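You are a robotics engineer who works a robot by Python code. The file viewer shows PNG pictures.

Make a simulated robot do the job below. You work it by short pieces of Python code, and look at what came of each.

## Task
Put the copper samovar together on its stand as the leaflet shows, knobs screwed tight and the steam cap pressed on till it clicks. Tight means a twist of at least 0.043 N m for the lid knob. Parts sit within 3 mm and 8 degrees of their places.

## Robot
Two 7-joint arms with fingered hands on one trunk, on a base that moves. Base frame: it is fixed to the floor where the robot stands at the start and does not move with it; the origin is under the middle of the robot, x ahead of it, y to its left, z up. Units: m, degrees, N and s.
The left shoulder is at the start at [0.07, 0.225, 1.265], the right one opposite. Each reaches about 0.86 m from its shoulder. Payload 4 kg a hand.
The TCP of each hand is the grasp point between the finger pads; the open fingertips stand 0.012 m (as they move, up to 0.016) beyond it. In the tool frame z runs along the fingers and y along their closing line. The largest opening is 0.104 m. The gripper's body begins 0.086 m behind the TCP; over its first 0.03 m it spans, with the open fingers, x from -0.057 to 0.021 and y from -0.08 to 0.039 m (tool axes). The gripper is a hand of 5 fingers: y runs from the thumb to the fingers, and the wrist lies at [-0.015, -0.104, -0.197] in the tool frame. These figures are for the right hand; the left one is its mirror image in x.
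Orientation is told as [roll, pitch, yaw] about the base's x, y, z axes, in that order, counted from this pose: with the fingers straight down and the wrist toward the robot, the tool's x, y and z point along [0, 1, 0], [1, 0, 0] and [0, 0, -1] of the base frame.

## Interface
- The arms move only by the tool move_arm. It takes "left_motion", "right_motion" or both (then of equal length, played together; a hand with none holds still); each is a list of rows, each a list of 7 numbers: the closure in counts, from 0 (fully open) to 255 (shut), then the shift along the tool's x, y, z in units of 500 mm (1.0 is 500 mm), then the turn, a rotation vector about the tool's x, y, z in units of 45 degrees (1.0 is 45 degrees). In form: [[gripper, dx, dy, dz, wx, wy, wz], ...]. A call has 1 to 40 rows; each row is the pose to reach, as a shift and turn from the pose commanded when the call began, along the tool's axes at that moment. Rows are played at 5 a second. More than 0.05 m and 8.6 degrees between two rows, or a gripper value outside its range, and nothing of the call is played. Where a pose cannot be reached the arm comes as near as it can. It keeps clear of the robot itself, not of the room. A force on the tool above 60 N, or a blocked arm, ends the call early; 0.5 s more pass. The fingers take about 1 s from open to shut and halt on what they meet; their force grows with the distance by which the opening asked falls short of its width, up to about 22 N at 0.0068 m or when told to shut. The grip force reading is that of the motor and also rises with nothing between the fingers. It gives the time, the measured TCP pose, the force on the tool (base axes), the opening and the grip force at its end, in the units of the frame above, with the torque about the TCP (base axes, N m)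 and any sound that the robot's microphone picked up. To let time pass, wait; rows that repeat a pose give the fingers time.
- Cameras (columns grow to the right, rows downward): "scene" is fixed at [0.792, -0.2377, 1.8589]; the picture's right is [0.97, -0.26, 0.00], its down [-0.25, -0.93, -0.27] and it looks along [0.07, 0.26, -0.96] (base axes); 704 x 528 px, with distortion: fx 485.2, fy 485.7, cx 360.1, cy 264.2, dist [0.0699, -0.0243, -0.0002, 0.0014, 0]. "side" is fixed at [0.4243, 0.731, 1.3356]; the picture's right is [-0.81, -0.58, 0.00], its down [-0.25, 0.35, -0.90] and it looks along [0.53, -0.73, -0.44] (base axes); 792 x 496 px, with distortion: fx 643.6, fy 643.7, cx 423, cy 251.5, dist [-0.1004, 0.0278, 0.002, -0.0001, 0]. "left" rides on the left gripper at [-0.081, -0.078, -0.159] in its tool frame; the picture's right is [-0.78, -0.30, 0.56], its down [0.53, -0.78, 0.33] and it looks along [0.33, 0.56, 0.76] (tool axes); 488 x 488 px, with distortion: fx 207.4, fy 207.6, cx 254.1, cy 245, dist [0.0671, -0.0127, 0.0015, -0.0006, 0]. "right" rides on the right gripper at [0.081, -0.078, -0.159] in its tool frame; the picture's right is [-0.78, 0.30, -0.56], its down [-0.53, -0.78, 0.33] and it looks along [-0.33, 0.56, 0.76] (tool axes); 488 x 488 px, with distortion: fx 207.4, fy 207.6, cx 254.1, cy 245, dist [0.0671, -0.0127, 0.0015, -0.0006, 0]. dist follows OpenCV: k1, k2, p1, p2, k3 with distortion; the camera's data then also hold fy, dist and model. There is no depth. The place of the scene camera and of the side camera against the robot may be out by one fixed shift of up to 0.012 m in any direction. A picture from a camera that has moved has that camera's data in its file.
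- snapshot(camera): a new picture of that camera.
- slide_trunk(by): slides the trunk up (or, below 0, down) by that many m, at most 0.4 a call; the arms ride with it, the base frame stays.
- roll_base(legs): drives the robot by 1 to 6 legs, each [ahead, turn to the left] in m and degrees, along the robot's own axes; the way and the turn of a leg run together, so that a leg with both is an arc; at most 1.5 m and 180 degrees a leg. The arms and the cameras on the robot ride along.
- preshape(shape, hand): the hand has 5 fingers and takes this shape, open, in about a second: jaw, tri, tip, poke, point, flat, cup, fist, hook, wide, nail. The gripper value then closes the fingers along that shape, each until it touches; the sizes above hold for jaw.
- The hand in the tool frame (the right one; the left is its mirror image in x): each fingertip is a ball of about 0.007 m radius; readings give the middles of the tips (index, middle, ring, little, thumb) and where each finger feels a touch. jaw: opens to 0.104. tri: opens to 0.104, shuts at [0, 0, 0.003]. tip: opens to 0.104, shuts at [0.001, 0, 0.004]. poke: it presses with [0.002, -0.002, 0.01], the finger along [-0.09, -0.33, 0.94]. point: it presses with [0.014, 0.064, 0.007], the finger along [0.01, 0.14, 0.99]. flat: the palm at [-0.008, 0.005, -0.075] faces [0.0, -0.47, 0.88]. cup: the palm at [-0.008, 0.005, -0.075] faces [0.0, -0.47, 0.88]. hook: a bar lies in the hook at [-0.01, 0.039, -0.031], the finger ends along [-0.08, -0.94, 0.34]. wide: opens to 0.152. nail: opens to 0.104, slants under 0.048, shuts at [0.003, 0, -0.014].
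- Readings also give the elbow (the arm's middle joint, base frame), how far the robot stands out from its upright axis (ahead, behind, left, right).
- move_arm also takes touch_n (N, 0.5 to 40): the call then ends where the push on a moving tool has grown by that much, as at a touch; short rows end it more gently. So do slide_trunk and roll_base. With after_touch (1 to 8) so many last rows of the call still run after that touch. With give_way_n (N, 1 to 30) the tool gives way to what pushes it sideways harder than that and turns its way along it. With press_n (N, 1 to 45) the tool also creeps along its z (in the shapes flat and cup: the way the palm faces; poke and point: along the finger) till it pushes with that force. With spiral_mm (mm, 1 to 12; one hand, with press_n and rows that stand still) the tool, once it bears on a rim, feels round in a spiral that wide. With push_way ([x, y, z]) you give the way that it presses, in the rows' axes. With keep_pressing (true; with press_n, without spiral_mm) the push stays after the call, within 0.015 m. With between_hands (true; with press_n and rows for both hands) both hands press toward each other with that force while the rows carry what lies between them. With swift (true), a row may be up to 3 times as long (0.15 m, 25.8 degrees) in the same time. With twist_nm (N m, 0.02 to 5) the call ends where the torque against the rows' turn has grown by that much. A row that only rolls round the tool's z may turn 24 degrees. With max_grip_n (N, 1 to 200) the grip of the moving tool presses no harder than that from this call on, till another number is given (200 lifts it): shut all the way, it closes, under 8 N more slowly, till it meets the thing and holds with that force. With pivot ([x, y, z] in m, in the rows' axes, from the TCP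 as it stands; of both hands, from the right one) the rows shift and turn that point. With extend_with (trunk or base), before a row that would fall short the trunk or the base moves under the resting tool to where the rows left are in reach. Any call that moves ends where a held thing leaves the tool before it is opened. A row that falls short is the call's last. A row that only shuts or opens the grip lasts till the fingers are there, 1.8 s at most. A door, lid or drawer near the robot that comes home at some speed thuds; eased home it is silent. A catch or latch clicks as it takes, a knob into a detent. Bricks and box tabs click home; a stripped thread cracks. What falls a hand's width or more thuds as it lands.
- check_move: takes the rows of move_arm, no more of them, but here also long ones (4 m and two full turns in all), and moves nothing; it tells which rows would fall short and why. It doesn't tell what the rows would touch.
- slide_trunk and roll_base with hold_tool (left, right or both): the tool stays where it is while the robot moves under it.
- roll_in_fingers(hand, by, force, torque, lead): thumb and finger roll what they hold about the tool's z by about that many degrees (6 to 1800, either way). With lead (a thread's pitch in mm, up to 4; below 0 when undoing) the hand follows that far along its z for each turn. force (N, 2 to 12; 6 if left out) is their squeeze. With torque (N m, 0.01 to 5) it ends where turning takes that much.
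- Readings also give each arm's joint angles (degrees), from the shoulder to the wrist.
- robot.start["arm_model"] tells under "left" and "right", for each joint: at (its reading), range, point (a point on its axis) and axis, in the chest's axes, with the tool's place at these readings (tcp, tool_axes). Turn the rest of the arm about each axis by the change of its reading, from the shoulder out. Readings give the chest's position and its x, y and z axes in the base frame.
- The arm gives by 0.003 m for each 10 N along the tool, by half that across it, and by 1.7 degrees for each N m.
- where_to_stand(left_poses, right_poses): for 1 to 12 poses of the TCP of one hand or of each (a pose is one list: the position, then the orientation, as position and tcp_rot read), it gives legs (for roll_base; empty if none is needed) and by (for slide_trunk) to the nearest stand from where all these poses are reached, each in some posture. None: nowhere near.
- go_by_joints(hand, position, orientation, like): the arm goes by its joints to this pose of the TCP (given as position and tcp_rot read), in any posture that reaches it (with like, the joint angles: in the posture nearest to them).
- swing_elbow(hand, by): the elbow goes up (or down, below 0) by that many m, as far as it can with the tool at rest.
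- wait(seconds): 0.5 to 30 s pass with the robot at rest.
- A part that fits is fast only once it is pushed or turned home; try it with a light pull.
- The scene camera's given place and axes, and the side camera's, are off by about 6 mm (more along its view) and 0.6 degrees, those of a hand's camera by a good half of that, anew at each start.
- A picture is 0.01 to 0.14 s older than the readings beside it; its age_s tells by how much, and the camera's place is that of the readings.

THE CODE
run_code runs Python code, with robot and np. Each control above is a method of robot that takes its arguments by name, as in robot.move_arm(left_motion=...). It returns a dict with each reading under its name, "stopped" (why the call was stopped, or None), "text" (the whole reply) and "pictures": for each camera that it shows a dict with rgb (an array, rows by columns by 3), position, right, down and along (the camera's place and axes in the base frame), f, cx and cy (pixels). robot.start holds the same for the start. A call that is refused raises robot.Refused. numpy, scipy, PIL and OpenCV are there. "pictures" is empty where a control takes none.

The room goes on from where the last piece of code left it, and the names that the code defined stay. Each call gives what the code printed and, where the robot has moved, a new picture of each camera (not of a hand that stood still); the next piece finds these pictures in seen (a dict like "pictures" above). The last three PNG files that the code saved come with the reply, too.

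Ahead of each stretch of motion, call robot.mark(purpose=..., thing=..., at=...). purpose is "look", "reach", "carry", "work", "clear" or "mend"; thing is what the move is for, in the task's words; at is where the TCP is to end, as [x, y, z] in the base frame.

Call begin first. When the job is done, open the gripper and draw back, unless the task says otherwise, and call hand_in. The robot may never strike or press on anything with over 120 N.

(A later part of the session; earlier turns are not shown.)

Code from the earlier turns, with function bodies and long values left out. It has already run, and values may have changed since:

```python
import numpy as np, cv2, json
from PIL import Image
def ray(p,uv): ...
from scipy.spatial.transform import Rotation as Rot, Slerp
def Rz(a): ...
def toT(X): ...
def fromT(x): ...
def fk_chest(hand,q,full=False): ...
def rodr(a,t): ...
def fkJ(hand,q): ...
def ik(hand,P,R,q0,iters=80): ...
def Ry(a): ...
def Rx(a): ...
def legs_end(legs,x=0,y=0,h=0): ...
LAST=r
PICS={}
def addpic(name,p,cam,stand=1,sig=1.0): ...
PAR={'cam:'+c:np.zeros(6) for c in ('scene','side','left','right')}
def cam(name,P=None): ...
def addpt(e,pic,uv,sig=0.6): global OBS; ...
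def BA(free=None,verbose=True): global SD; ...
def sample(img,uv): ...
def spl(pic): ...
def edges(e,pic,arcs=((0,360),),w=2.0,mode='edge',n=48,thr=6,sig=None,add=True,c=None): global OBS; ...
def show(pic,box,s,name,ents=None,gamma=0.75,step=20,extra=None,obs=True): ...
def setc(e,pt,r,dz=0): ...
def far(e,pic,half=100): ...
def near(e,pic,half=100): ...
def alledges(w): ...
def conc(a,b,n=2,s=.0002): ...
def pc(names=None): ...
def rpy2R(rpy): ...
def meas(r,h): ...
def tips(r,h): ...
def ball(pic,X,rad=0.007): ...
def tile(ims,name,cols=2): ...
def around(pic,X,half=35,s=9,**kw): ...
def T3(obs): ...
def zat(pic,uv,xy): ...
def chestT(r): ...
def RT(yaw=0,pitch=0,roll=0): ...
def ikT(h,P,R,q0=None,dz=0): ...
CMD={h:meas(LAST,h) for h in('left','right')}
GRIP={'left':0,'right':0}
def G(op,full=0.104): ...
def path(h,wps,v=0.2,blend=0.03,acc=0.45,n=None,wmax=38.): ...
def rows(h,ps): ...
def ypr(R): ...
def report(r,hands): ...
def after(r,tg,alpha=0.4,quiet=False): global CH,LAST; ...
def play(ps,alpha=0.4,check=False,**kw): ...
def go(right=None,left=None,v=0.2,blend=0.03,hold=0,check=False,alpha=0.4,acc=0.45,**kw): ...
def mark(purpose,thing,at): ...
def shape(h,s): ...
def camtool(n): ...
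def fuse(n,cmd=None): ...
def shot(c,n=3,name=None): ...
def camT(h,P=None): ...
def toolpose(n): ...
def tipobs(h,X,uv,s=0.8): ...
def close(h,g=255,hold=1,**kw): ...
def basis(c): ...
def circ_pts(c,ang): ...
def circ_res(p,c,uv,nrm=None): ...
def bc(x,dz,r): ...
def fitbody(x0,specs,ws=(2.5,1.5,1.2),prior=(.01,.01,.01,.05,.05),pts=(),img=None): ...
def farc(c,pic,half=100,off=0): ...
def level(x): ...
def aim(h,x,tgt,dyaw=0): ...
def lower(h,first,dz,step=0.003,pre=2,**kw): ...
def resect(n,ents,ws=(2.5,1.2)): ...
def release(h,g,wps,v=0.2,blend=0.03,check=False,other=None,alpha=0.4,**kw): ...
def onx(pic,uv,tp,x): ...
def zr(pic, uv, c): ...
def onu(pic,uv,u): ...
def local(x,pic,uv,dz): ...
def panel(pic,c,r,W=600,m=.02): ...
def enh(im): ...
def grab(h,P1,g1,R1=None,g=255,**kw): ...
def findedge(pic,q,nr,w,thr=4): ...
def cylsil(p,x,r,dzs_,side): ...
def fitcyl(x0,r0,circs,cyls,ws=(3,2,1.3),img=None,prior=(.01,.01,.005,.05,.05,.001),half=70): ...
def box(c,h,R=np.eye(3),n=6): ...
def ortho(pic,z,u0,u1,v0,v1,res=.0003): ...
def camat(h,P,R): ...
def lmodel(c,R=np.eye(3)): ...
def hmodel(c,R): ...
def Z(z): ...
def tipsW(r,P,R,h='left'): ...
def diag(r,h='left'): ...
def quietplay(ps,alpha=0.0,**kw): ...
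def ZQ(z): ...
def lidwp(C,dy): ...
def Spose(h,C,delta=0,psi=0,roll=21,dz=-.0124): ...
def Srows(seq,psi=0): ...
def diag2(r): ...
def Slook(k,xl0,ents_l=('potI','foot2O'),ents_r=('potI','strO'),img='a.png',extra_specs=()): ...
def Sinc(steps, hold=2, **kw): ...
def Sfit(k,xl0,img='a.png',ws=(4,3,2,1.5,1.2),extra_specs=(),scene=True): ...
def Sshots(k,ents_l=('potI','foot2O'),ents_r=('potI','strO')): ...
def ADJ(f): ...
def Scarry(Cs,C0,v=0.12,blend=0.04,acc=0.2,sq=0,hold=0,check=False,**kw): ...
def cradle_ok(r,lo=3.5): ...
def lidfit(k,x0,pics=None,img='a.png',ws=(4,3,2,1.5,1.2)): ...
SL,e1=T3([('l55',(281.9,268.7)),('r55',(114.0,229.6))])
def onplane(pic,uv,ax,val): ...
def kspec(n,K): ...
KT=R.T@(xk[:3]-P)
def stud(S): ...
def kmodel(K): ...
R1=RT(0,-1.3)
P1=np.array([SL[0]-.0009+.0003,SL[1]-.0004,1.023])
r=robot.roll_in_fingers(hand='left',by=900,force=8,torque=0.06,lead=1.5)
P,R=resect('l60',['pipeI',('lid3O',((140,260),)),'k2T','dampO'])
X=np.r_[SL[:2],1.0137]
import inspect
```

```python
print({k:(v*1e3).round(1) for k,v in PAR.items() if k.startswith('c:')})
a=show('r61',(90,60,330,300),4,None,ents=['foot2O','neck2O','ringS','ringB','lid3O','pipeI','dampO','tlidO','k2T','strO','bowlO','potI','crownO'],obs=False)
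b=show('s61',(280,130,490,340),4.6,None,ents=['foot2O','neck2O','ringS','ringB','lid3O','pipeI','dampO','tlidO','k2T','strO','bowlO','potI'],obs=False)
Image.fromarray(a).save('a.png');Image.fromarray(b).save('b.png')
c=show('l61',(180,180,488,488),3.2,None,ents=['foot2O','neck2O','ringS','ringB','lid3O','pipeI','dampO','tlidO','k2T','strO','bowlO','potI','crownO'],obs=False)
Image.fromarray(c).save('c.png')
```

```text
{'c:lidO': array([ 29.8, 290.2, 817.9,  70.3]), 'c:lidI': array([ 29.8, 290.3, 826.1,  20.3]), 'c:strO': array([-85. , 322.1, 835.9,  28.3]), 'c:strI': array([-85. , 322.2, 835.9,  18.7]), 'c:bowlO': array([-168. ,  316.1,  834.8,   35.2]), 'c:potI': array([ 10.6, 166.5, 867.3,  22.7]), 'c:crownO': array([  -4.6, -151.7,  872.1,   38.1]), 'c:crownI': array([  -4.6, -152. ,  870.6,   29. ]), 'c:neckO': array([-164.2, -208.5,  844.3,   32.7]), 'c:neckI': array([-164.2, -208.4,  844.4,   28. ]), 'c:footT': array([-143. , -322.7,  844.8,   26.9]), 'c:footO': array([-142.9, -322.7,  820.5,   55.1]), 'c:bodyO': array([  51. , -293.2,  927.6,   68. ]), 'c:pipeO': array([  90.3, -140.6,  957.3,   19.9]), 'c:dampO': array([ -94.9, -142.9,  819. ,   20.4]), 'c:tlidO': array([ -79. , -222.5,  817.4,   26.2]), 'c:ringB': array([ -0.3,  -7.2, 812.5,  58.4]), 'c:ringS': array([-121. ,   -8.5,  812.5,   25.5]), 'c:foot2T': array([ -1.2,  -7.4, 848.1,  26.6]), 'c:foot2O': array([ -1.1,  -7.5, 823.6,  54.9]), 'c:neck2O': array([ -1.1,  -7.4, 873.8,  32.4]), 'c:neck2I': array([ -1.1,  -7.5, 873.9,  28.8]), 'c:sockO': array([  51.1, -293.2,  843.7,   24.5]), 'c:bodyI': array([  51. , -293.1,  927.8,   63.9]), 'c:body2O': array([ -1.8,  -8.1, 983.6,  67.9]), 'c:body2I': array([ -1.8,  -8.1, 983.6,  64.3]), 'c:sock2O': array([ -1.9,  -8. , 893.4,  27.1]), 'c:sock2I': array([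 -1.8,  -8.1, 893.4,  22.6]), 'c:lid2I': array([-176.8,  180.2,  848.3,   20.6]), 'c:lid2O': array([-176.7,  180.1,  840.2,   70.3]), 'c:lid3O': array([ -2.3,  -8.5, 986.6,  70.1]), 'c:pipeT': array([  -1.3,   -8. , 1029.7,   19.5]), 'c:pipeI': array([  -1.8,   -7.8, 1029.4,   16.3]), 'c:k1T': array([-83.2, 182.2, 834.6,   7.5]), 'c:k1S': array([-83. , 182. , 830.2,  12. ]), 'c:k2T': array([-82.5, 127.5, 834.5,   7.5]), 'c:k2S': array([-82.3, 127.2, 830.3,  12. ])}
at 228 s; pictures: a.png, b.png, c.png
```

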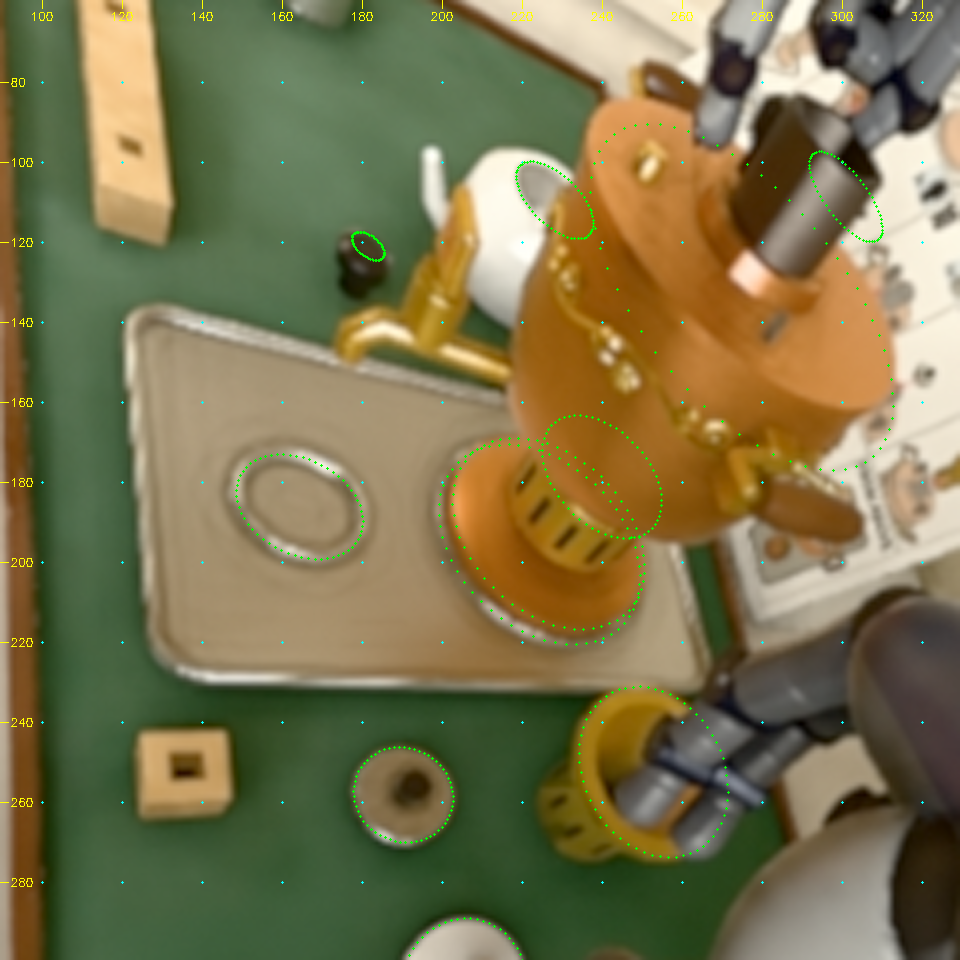

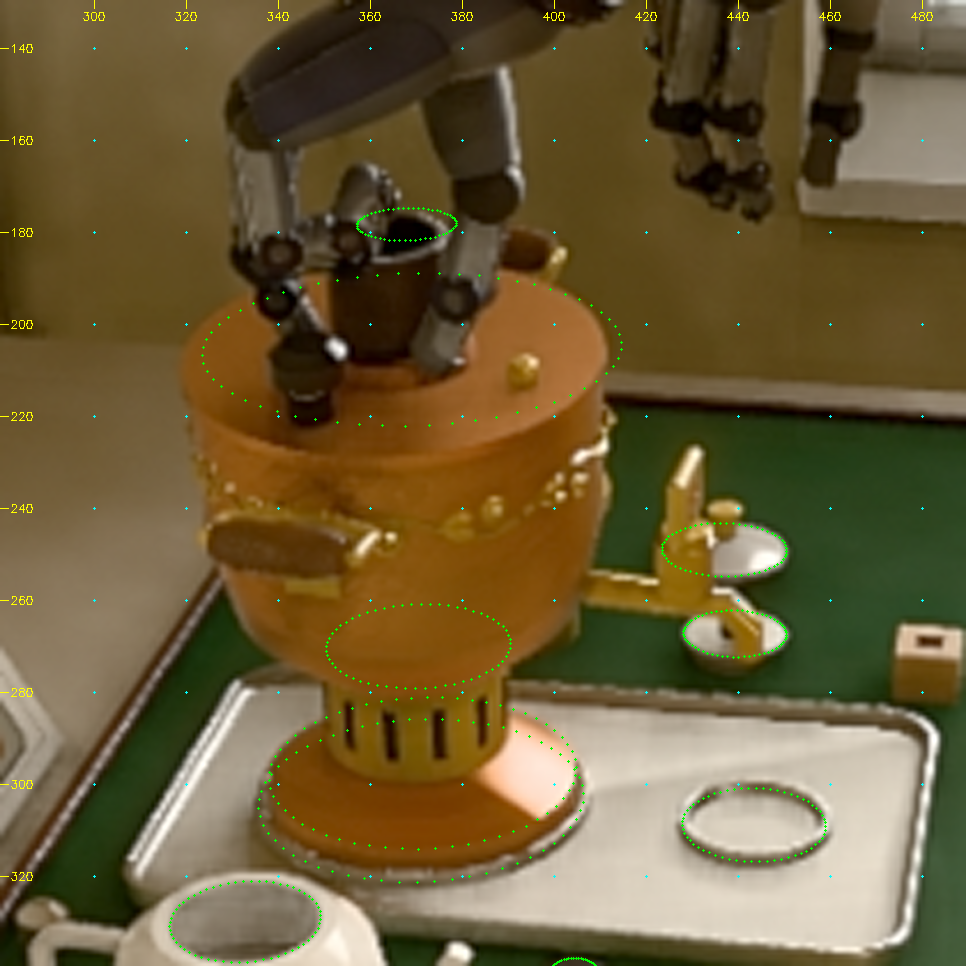

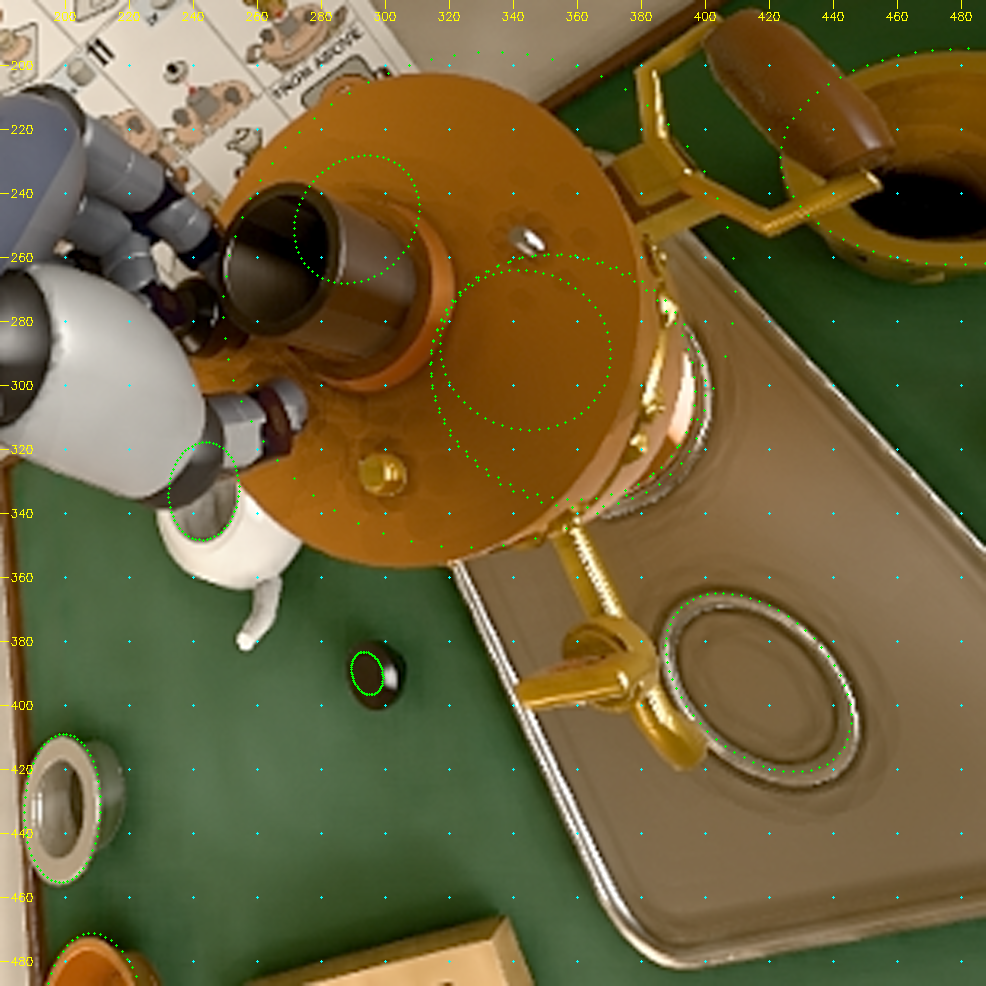

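```python
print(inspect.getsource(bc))
resect('l61',['strO','strI','ringS','k2T'])
resect('r61',['dampO','tlidO','ringS','strO','bowlO'])
# initial guess from clicks
def tri_(obs):
    A=np.zeros((3,3));b=np.zeros(3)
    for n,uv in obs:
        c=cam(n);d=ray(c,np.array(uv,float));d=np.array(d).ravel()[-3:];d/=np.linalg.norm(d);M=np.eye(3)-np.outer(d,d);A+=M;b+=M@c['position']
    return np.linalg.solve(A,b)
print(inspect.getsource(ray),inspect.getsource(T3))
```

```text
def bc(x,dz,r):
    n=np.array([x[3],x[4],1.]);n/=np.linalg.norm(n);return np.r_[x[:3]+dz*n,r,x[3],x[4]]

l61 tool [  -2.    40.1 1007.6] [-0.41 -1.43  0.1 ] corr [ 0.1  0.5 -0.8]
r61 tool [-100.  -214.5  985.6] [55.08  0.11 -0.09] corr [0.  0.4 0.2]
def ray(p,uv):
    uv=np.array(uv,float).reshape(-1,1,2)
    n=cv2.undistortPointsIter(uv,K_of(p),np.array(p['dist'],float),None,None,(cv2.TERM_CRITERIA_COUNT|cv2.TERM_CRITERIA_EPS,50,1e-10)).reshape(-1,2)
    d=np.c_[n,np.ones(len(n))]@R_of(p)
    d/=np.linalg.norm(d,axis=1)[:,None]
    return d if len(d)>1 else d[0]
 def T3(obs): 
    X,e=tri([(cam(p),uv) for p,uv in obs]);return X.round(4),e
at 228 s; pictures: none, as the robot has not moved
```

```python
print(T3([('l61',(267,261)),('s61',(363.5,182)),('r61',(296,97))]))
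print('vent',T3([('l61',(299,327)),('s61',(393,209)),('r61',(252.5,99))]))
print('studR',T3([('l61',(342,253.5)),('r61',(285,138))]))
x0=np.array([.002,.007,.9866,0.02,0.11])
sp=[(0,.0701,'l61',[(150,360),(0,10)]),(0.0428,.0163,'l61',None),(0,.0701,'s61',[(0,200)]),(0,.0701,'r61',[(90,360)])]
xb=fitbody(x0,sp,ws=(5,4,3,2,1.5,1.2),prior=(.02,.02,.02,.2,.2),img='a.png')
```

```text
(array([-0.0011,  0.0138,  1.0292]), [0.0004, 0.0017, 0.0019])
vent (array([-0.0473,  0.0239,  0.9944]), [0.0003, 0.0007, 0.0004])
studR (array([-0.0164, -0.0356,  1.0045]), [0.0, 0.0])
pos [ -0.4   9.9 989.7] tilt deg [-0.3  5.7] sd [0.2 0.2 0.2] [0.2 0.2] res [('l61', 30, 0.32), ('l61', 46, 0.19), ('s61', 25, 0.53), ('r61', 36, 0.35)]
at 228 s; pictures: a.png
```

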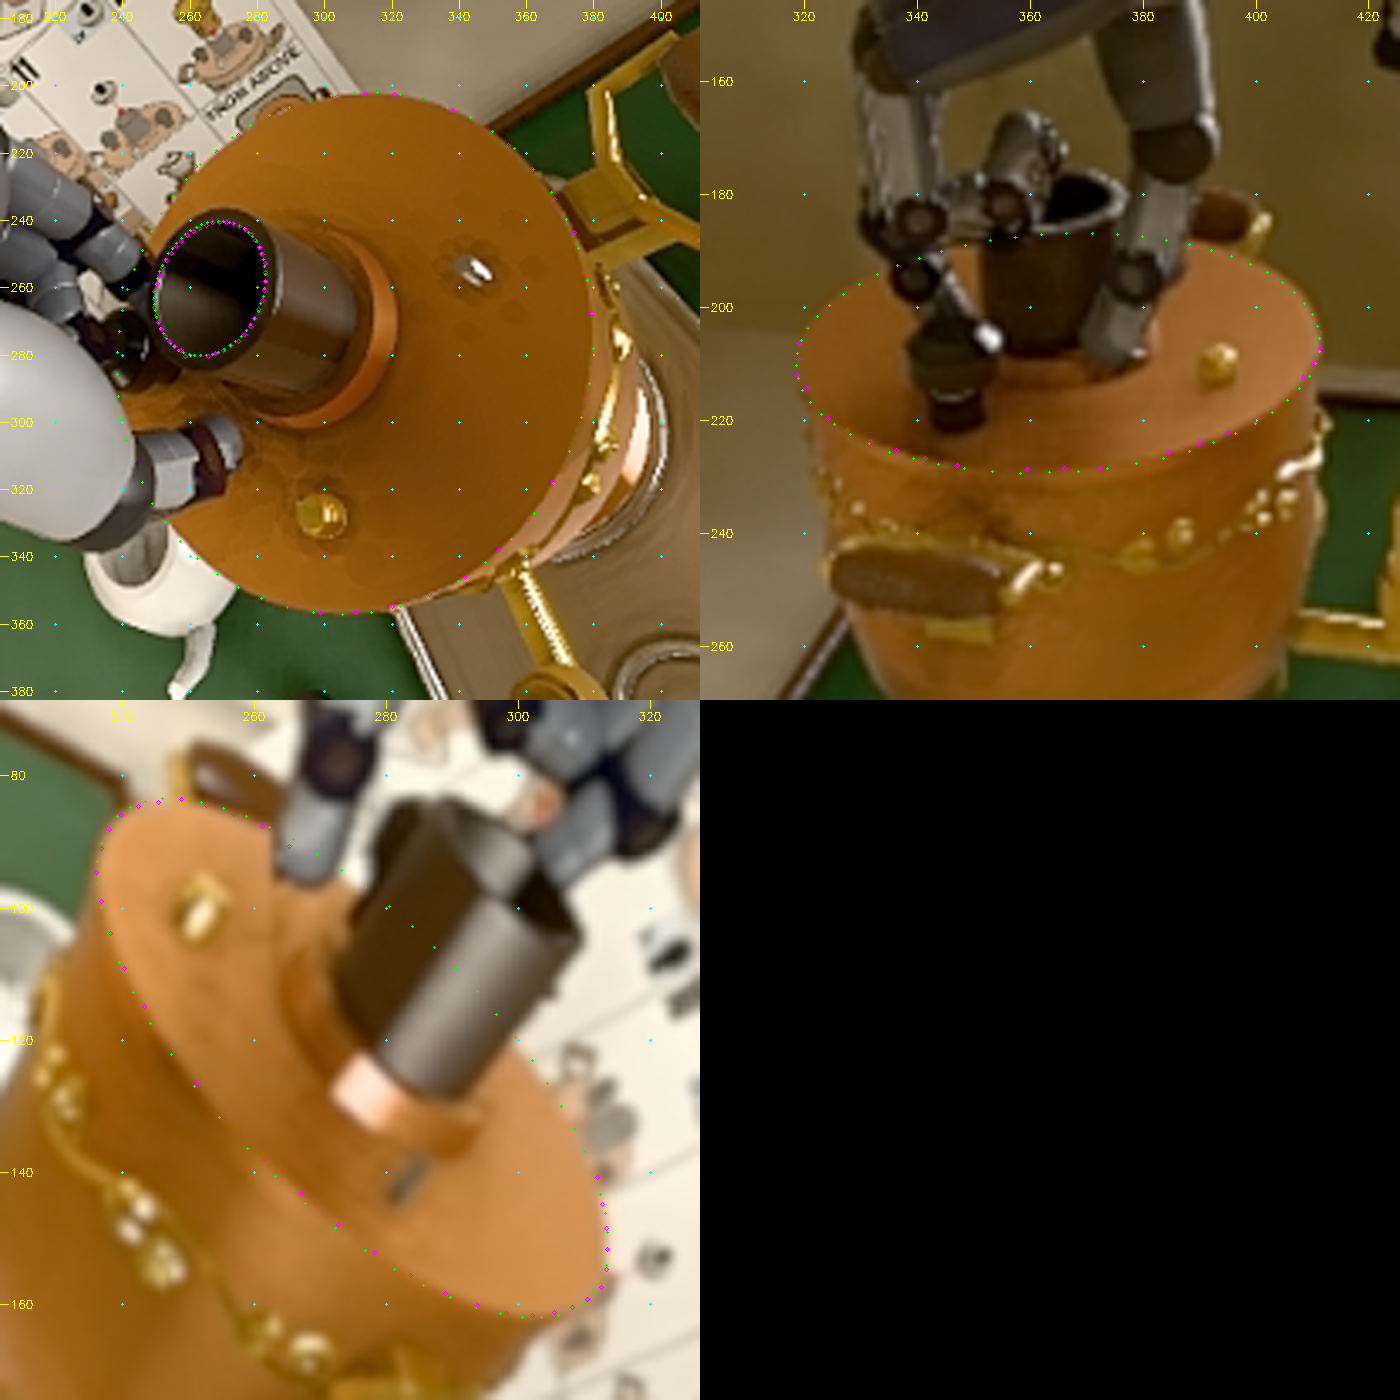

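```python
Pl,Rl=toolpose('l61')
tips=np.array(LAST['left_fingertips']) if not isinstance(LAST['left_fingertips'],str) else None
print(tips, LAST['left_touch'])
W=[Pl+Rl@t for t in tips];print((np.array(W)*1e3).round(1))
print('knob',T3([('l61',(244,284)),('s61',(346,209))]))
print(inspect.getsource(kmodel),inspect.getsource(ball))
n=np.array([xb[3],xb[4],1]);n/=np.linalg.norm(n)
def tiltR(n): 
    ax=np.cross([0,0,1],n);return Rot.from_rotvec(ax/np.linalg.norm(ax)*np.arccos(n[2])).as_matrix()
Rb=tiltR(n)@Rz(-16)
K=xb[:3]+Rb@np.array([.0013,.0486,.027]);print(K)
ex=[np.r_[K-n*dz,r,xb[3],xb[4]] for dz,r in[(0,.0075),(.0043,.012),(.0125,.012),(.027,.0073)]]
ims=[]
for p,h,s in[('l61',50,7),('s61',35,10),('r61',35,10),('c61',35,10)]:
    e=ex+[ball(p,W[0],.007),ball(p,W[4],.007)]
    ims.append(around(p,K,h,s,extra=e,gamma=0.55))
tile(ims,'a.png')
```

```text
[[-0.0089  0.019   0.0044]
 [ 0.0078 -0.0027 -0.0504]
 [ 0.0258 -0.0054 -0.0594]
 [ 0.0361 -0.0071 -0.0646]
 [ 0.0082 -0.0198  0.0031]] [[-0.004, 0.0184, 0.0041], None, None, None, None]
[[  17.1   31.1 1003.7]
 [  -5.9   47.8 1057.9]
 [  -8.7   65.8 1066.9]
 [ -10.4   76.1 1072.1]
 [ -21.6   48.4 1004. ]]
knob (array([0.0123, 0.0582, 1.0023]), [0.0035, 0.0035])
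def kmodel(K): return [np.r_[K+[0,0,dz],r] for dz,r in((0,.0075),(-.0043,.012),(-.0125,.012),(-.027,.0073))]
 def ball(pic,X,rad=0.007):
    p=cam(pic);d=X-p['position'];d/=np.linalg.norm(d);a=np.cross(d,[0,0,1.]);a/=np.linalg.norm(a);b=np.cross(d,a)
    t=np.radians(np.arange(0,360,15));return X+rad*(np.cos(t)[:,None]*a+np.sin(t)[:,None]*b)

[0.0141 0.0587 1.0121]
at 228 s; pictures: a.png
```

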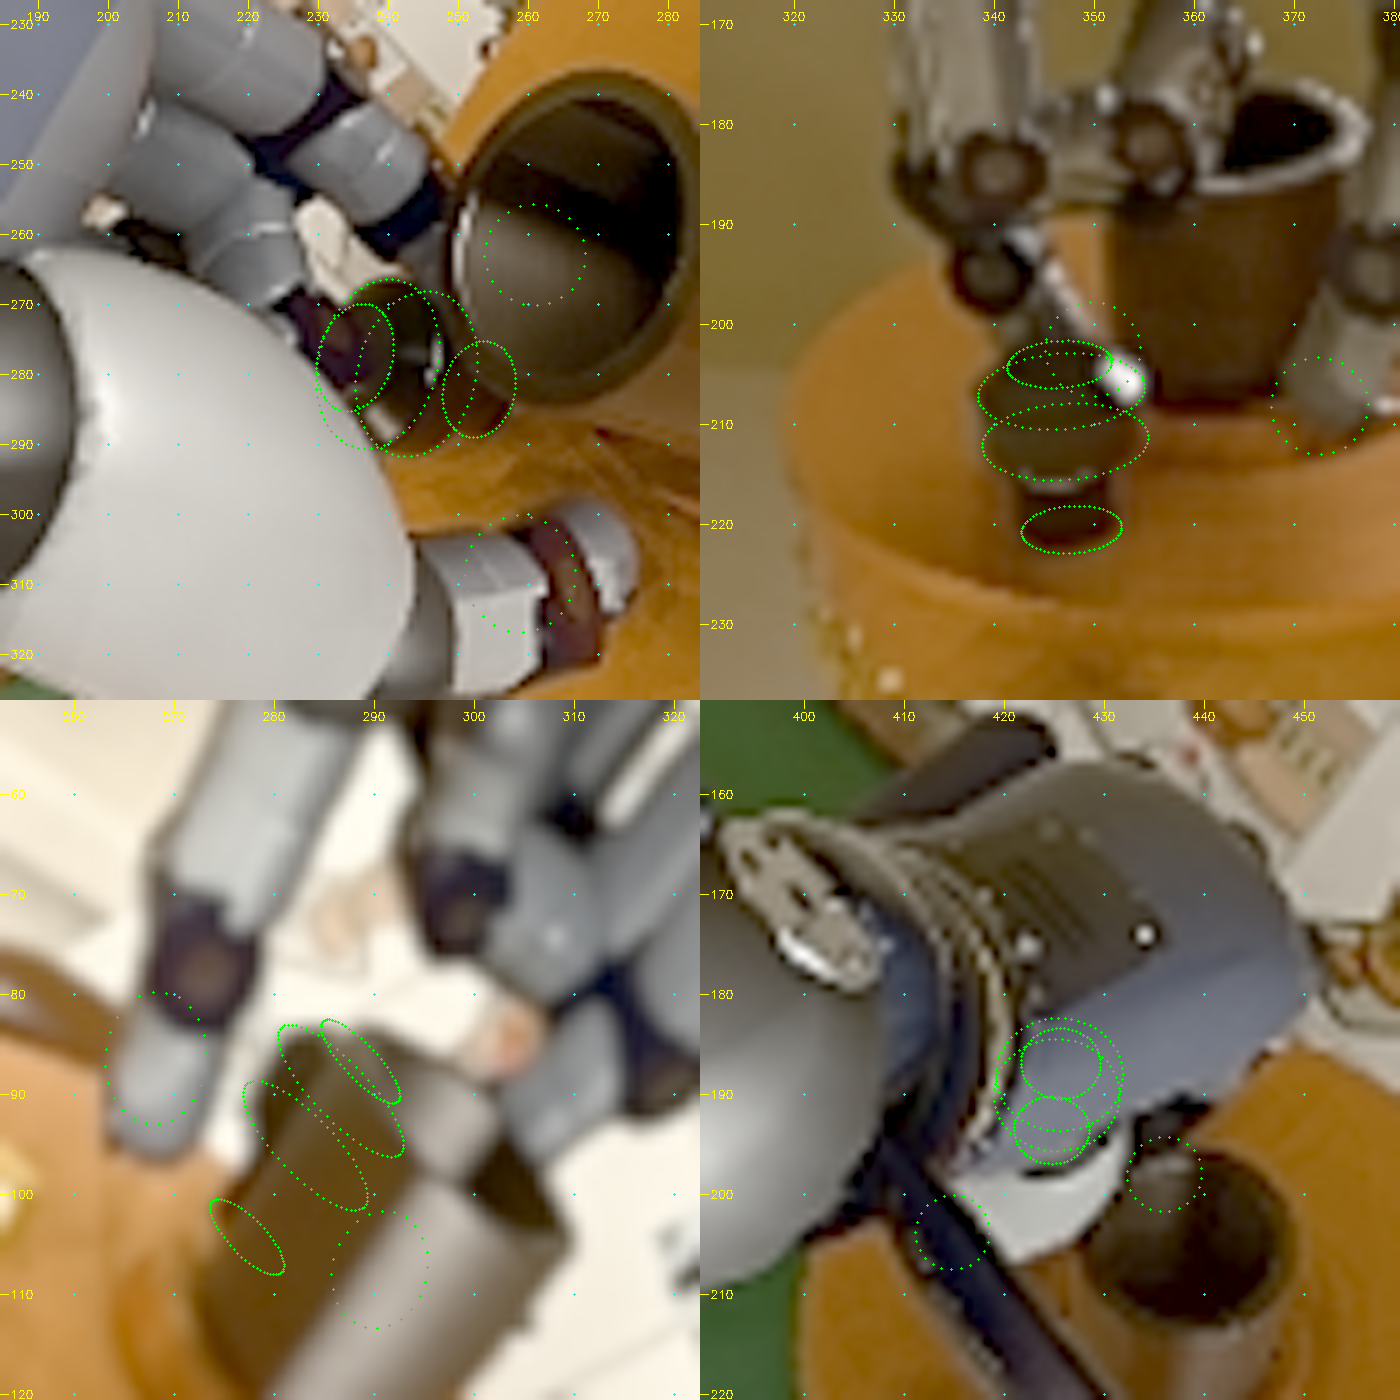

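```python
r=robot.wait(seconds=0.5);after(r,{},quiet=True);report(r,['left','right']);print(r['left_fingertips'],r['left_touch'])
for c,n in [('left','l62'),('right','r62'),('side','s62'),('scene','c62')]: shot(c,8,n)
a=show('r62',(180,140,280,240),7,None,ents=['foot2O','neck2O','ringB'],obs=False,step=10)
a2=show('r62',(180,140,280,240),7,None,ents=[],obs=False,step=10)
b=show('s62',(320,245,420,345),7,None,ents=['foot2O','neck2O','ringB'],obs=False,step=10)
b2=show('s62',(320,245,420,345),7,None,ents=[],obs=False,step=10)
tile([a,a2,b,b2],'a.png')
Image.fromarray(show('c62',(330,110,560,340),4.5,None,ents=['foot2O','ringB','ringS','lid3O','pipeI'],obs=False)).save('b.png')
```

```text
t 228.4 stopped: None
   left_mean force: [0.57, -2.01, 0.43]
   left_touch: [[0.0059, 0.0195, 0.0053], -, -, -, -]
   right_mean force: [0.23, 0.21, -0.12]
left P [  -2.1   41.1 1008.8] ypr [-0.4 -1.3  0.2] F [-0.3 -2.1  0. ] M [ 0.01 -0.   -0.05] open 0.0278 grip 0.0 tip q [99.1, 15.4, -111.8, 100.0, 54.6, -68.6, 96.0]
right P [-100.4 -214.4  986. ] ypr [55.   0.1 -0.2] F [ 0.3  0.5 -0.4] M [0.02 0.02 0.02] open 0.0304 grip 0.0 tri q [21.8, 60.9, -22.0, 116.3, 79.1, -68.9, -20.7]
[[0.0009, 0.0212, 0.0042], [0.0089, -0.0037, -0.0463], [0.0241, -0.0075, -0.0557], [0.0362, -0.0091, -0.0613], [0.0003, -0.0221, 0.0031]] [[0.0059, 0.0195, 0.0053], None, None, None, None]
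at 228 s; pictures: scene, side, a.png, b.png
```

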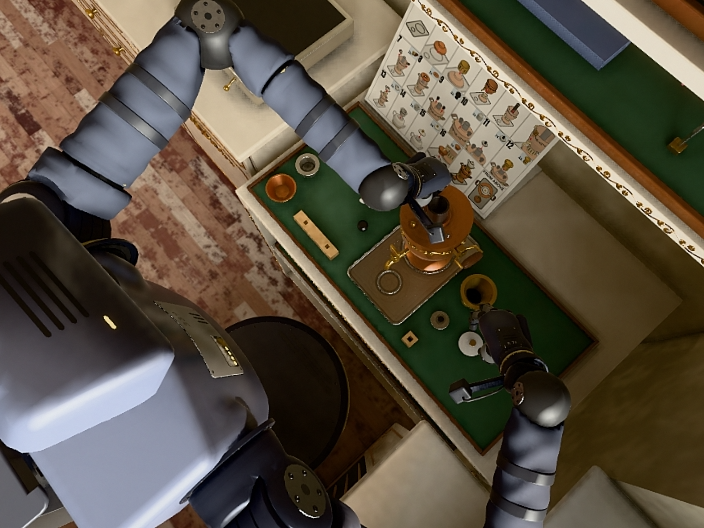

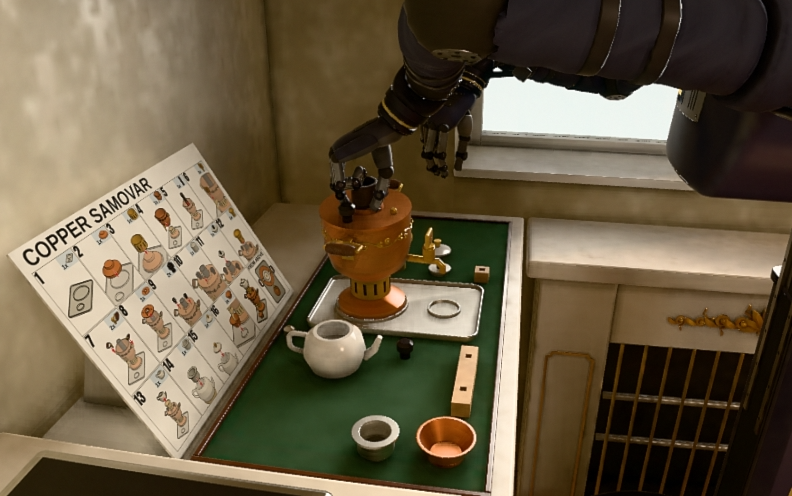

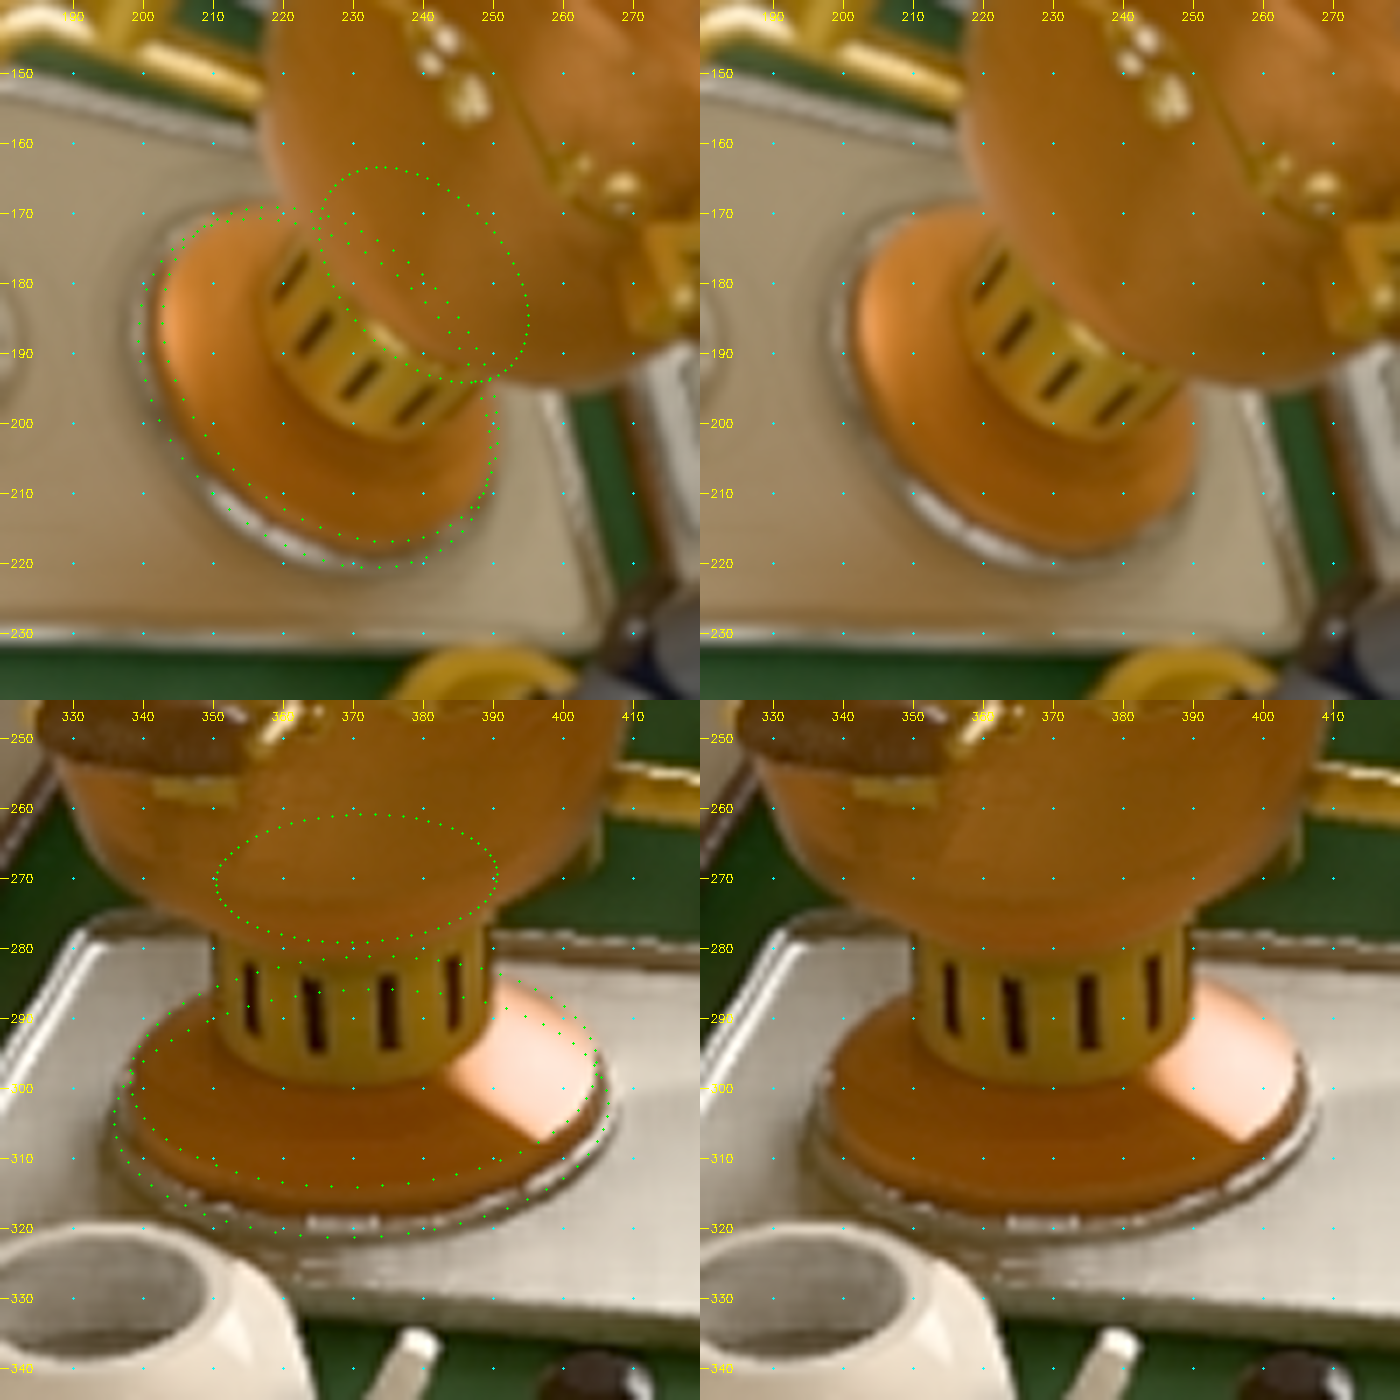

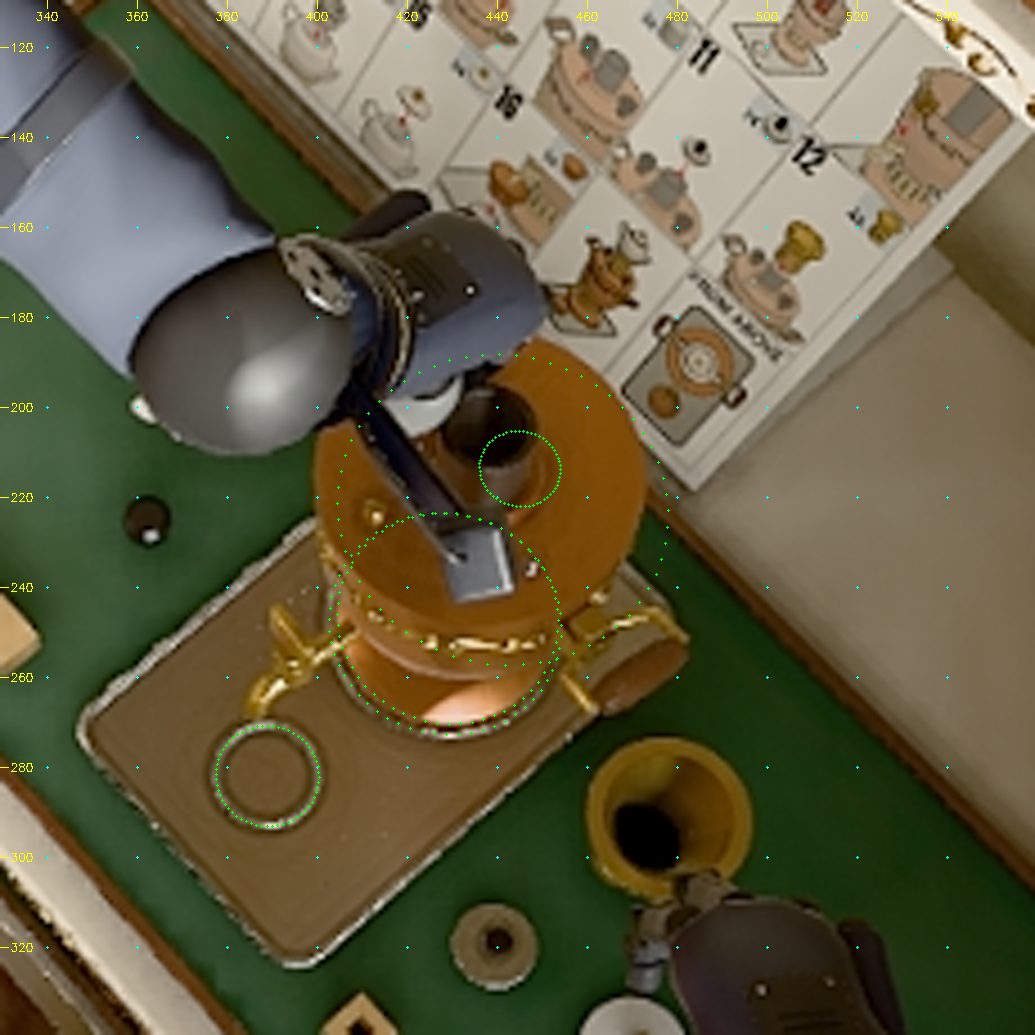

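```python
resect('l62',['strO','strI','ringS','k2T'])
resect('r62',['dampO','tlidO','ringS','strO','bowlO'])
xb=fitbody(xb,[(0,.0701,'l62',[(150,360),(0,10)]),(0.0428,.0163,'l62',None),(0,.0701,'s62',[(0,200)]),(0,.0701,'r62',[(90,360)])],ws=(2,1.5,1.2),prior=(.02,.02,.02,.2,.2))
n=np.array([xb[3],xb[4],1]);n/=np.linalg.norm(n);Rt=tiltR(n)
def loc(X): 
    d=Rt.T@(np.array(X)-xb[:3]);return (d*1e3).round(1),round(float(np.degrees(np.arctan2(d[1],d[0]))),1)
for nm,obs in [('spout',[('l62',(394,414)),('s62',(442,268)),('r62',(176.5,148)),('c62',(387,266))]),('keytop',[('l62',(343,396)),('s62',(430,228)),('r62',(204.5,108))]),('vent',[('l62',(297.5,327)),('s62',(393,208)),('r62',(252.5,98)),('c62',(413,223))]),('stud',[('l62',(342,253.5)),('r62',(285,138)),('c62',(448,235))])]:
    X,e=T3(obs);print(nm,X,e,loc(X))
```

```text
l62 tool [  -2.    40.3 1007.5] [-0.4 -1.4  0.1] corr [ 0.2  0.4 -0.8]
r62 tool [-100.  -214.4  985.6] [55.08  0.11 -0.09] corr [0.1 0.4 0.2]
pos [ -0.4  10.3 989.5] tilt deg [-0.4  5.8] sd [0.1 0.2 0.2] [0.2 0.2] res [('l62', 29, 0.37), ('l62', 45, 0.16), ('s62', 27, 0.41), ('r62', 35, 0.37)]
spout [-0.1203  0.0082  0.8943] [0.0029, 0.0012, 0.0027, 0.0021] (array([-120.5,    7.4,  -94.2]), 176.5)
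keytop [-0.1002  0.0207  0.9635] [0.0048, 0.0034, 0.0045] (array([-100. ,   12.9,  -24.2]), 172.7)
vent [-0.0475  0.0241  0.9959] [0.0004, 0.0009, 0.001, 0.0005] (array([-47.1,  13. ,   8. ]), 164.5)
stud [-0.0169 -0.0366  1.005 ] [0.0013, 0.0004, 0.0016] (array([-16.4, -48.3,  10.8]), -108.8)
at 228 s; pictures: none, as the robot has not moved
```

```python
CMD['left']=toolpose('l62');GRIP['left']=G(0.0278)
tgt=np.array([0.000,0.0195,1.0085])
mark('mend','samovar body (let it settle upright)',tgt)
P,R=CMD['left'];R1=RT(-5)
N=7
ps=[]
rv=Rot.from_matrix(R1@R.T).as_rotvec()
for k in range(1,N+1):
    s=k/N;s=s*s*(3-2*s)*0.5+0.5*s
    ps.append((P+(tgt-P)*s,Rot.from_rotvec(rv*s).as_matrix()@R,G(0.0278+0.006*s)))
r=play({'left':ps},touch_n=5)
print(r['left_fingertips'],r['left_touch'])
for c,n in [('left','l63'),('right','r63'),('side','s63'),('scene','c63')]: shot(c,6,n)
resect('l63',['strO','strI','ringS','k2T'])
resect('r63',['dampO','tlidO','ringS','strO','bowlO'])
xb=fitbody(np.r_[-.002,-.008,.9866,0,0],[(0,.0701,'l63',[(150,360),(0,10)]),(0.0428,.0163,'l63',None),(0,.0701,'s63',[(0,200)]),(0,.0701,'r63',[(90,360)])],ws=(4,3,2,1.5,1.2),prior=(.02,.02,.02,.2,.2),img='a.png')
```

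```text
left miss mm [ 1.6 -1.1  0. ] deg [0.32 0.17 0.1 ]
t 230.3 stopped: None
   left joints allow a turn about the tool's z of: [150.0, -110.0]
left P [   1.6   18.4 1008.5] ypr [-4.9  0.2  0.3] F [-0.1  0.8  0.1] M [ 0.04 -0.02 -0.02] open 0.0333 grip 0.0 tip q [98.5, 13.3, -110.6, 96.7, 56.9, -66.0, 90.2]
Traceback (most recent call last):
  File "code146", line 12, in <module>
    print(r['left_fingertips'],r['left_touch'])
                               ~^^^^^^^^^^^^^^
KeyError: 'left_touch'
at 230 s; pictures: scene, left, side
```

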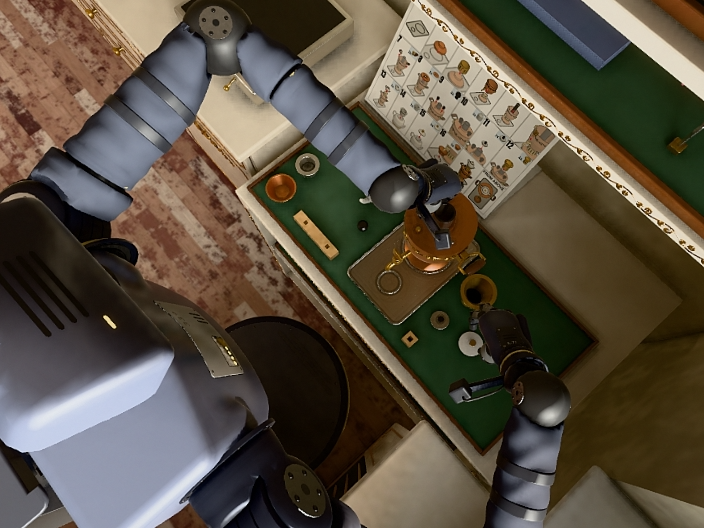

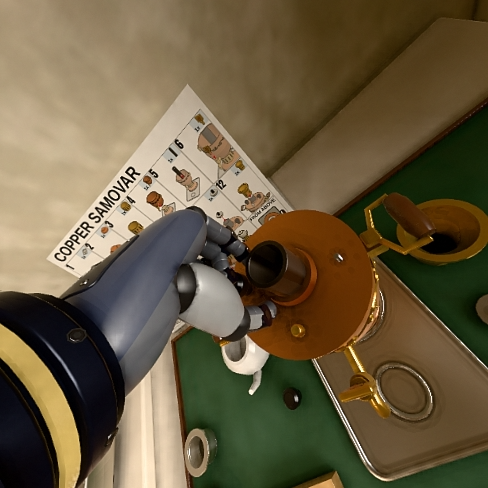

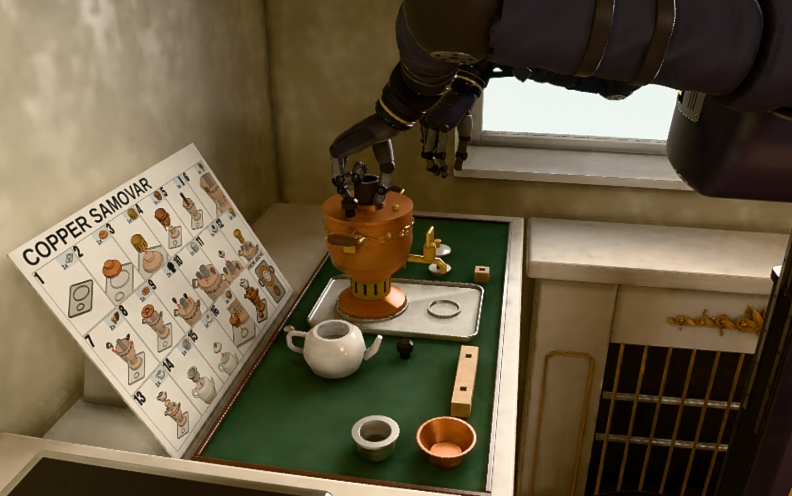

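```python
for c,n in [('left','l63'),('right','r63'),('side','s63'),('scene','c63')]: shot(c,8,n)
resect('l63',['strO','strI','ringS','k2T'])
resect('r63',['dampO','tlidO','ringS','strO','bowlO'])
xb=fitbody(np.r_[-.002,-.008,.9866,0,0],[(0,.0701,'l63',[(150,360),(0,10)]),(0.0428,.0163,'l63',None),(0,.0701,'s63',[(0,200)]),(0,.0701,'r63',[(90,360)])],ws=(4,3,2,1.5,1.2),prior=(.02,.02,.02,.2,.2),img='a.png')
Image.fromarray(show('l63',(210,180,470,440),4,None,ents=['ringS'],obs=False)).save('b.png')
tile([show('r63',(160,70,330,240),4.1,None,ents=['ringS'],obs=False),show('s63',(300,160,470,330),4.1,None,ents=['ringS'],obs=False),show('c63',(350,160,520,330),4.1,None,ents=['ringS'],obs=False)],'c.png')
```

```text
l63 tool [   0.8   17.8 1007.6] [-4.92  0.17  0.3 ] corr [ 0.4 -0.6  0. ]
r63 tool [-100.  -214.1  986. ] [55.08  0.12 -0.16] corr [-0.2  0.1  0.1]
pos [ -0.4  -5.6 987.4] tilt deg [ 0.4 -0.4] sd [0.2 0.2 0.2] [0.2 0.2] res [('l63', 27, 0.4), ('l63', 47, 0.15), ('s63', 27, 0.21), ('r63', 25, 0.49)]
at 230 s; pictures: a.png, b.png, c.png
```

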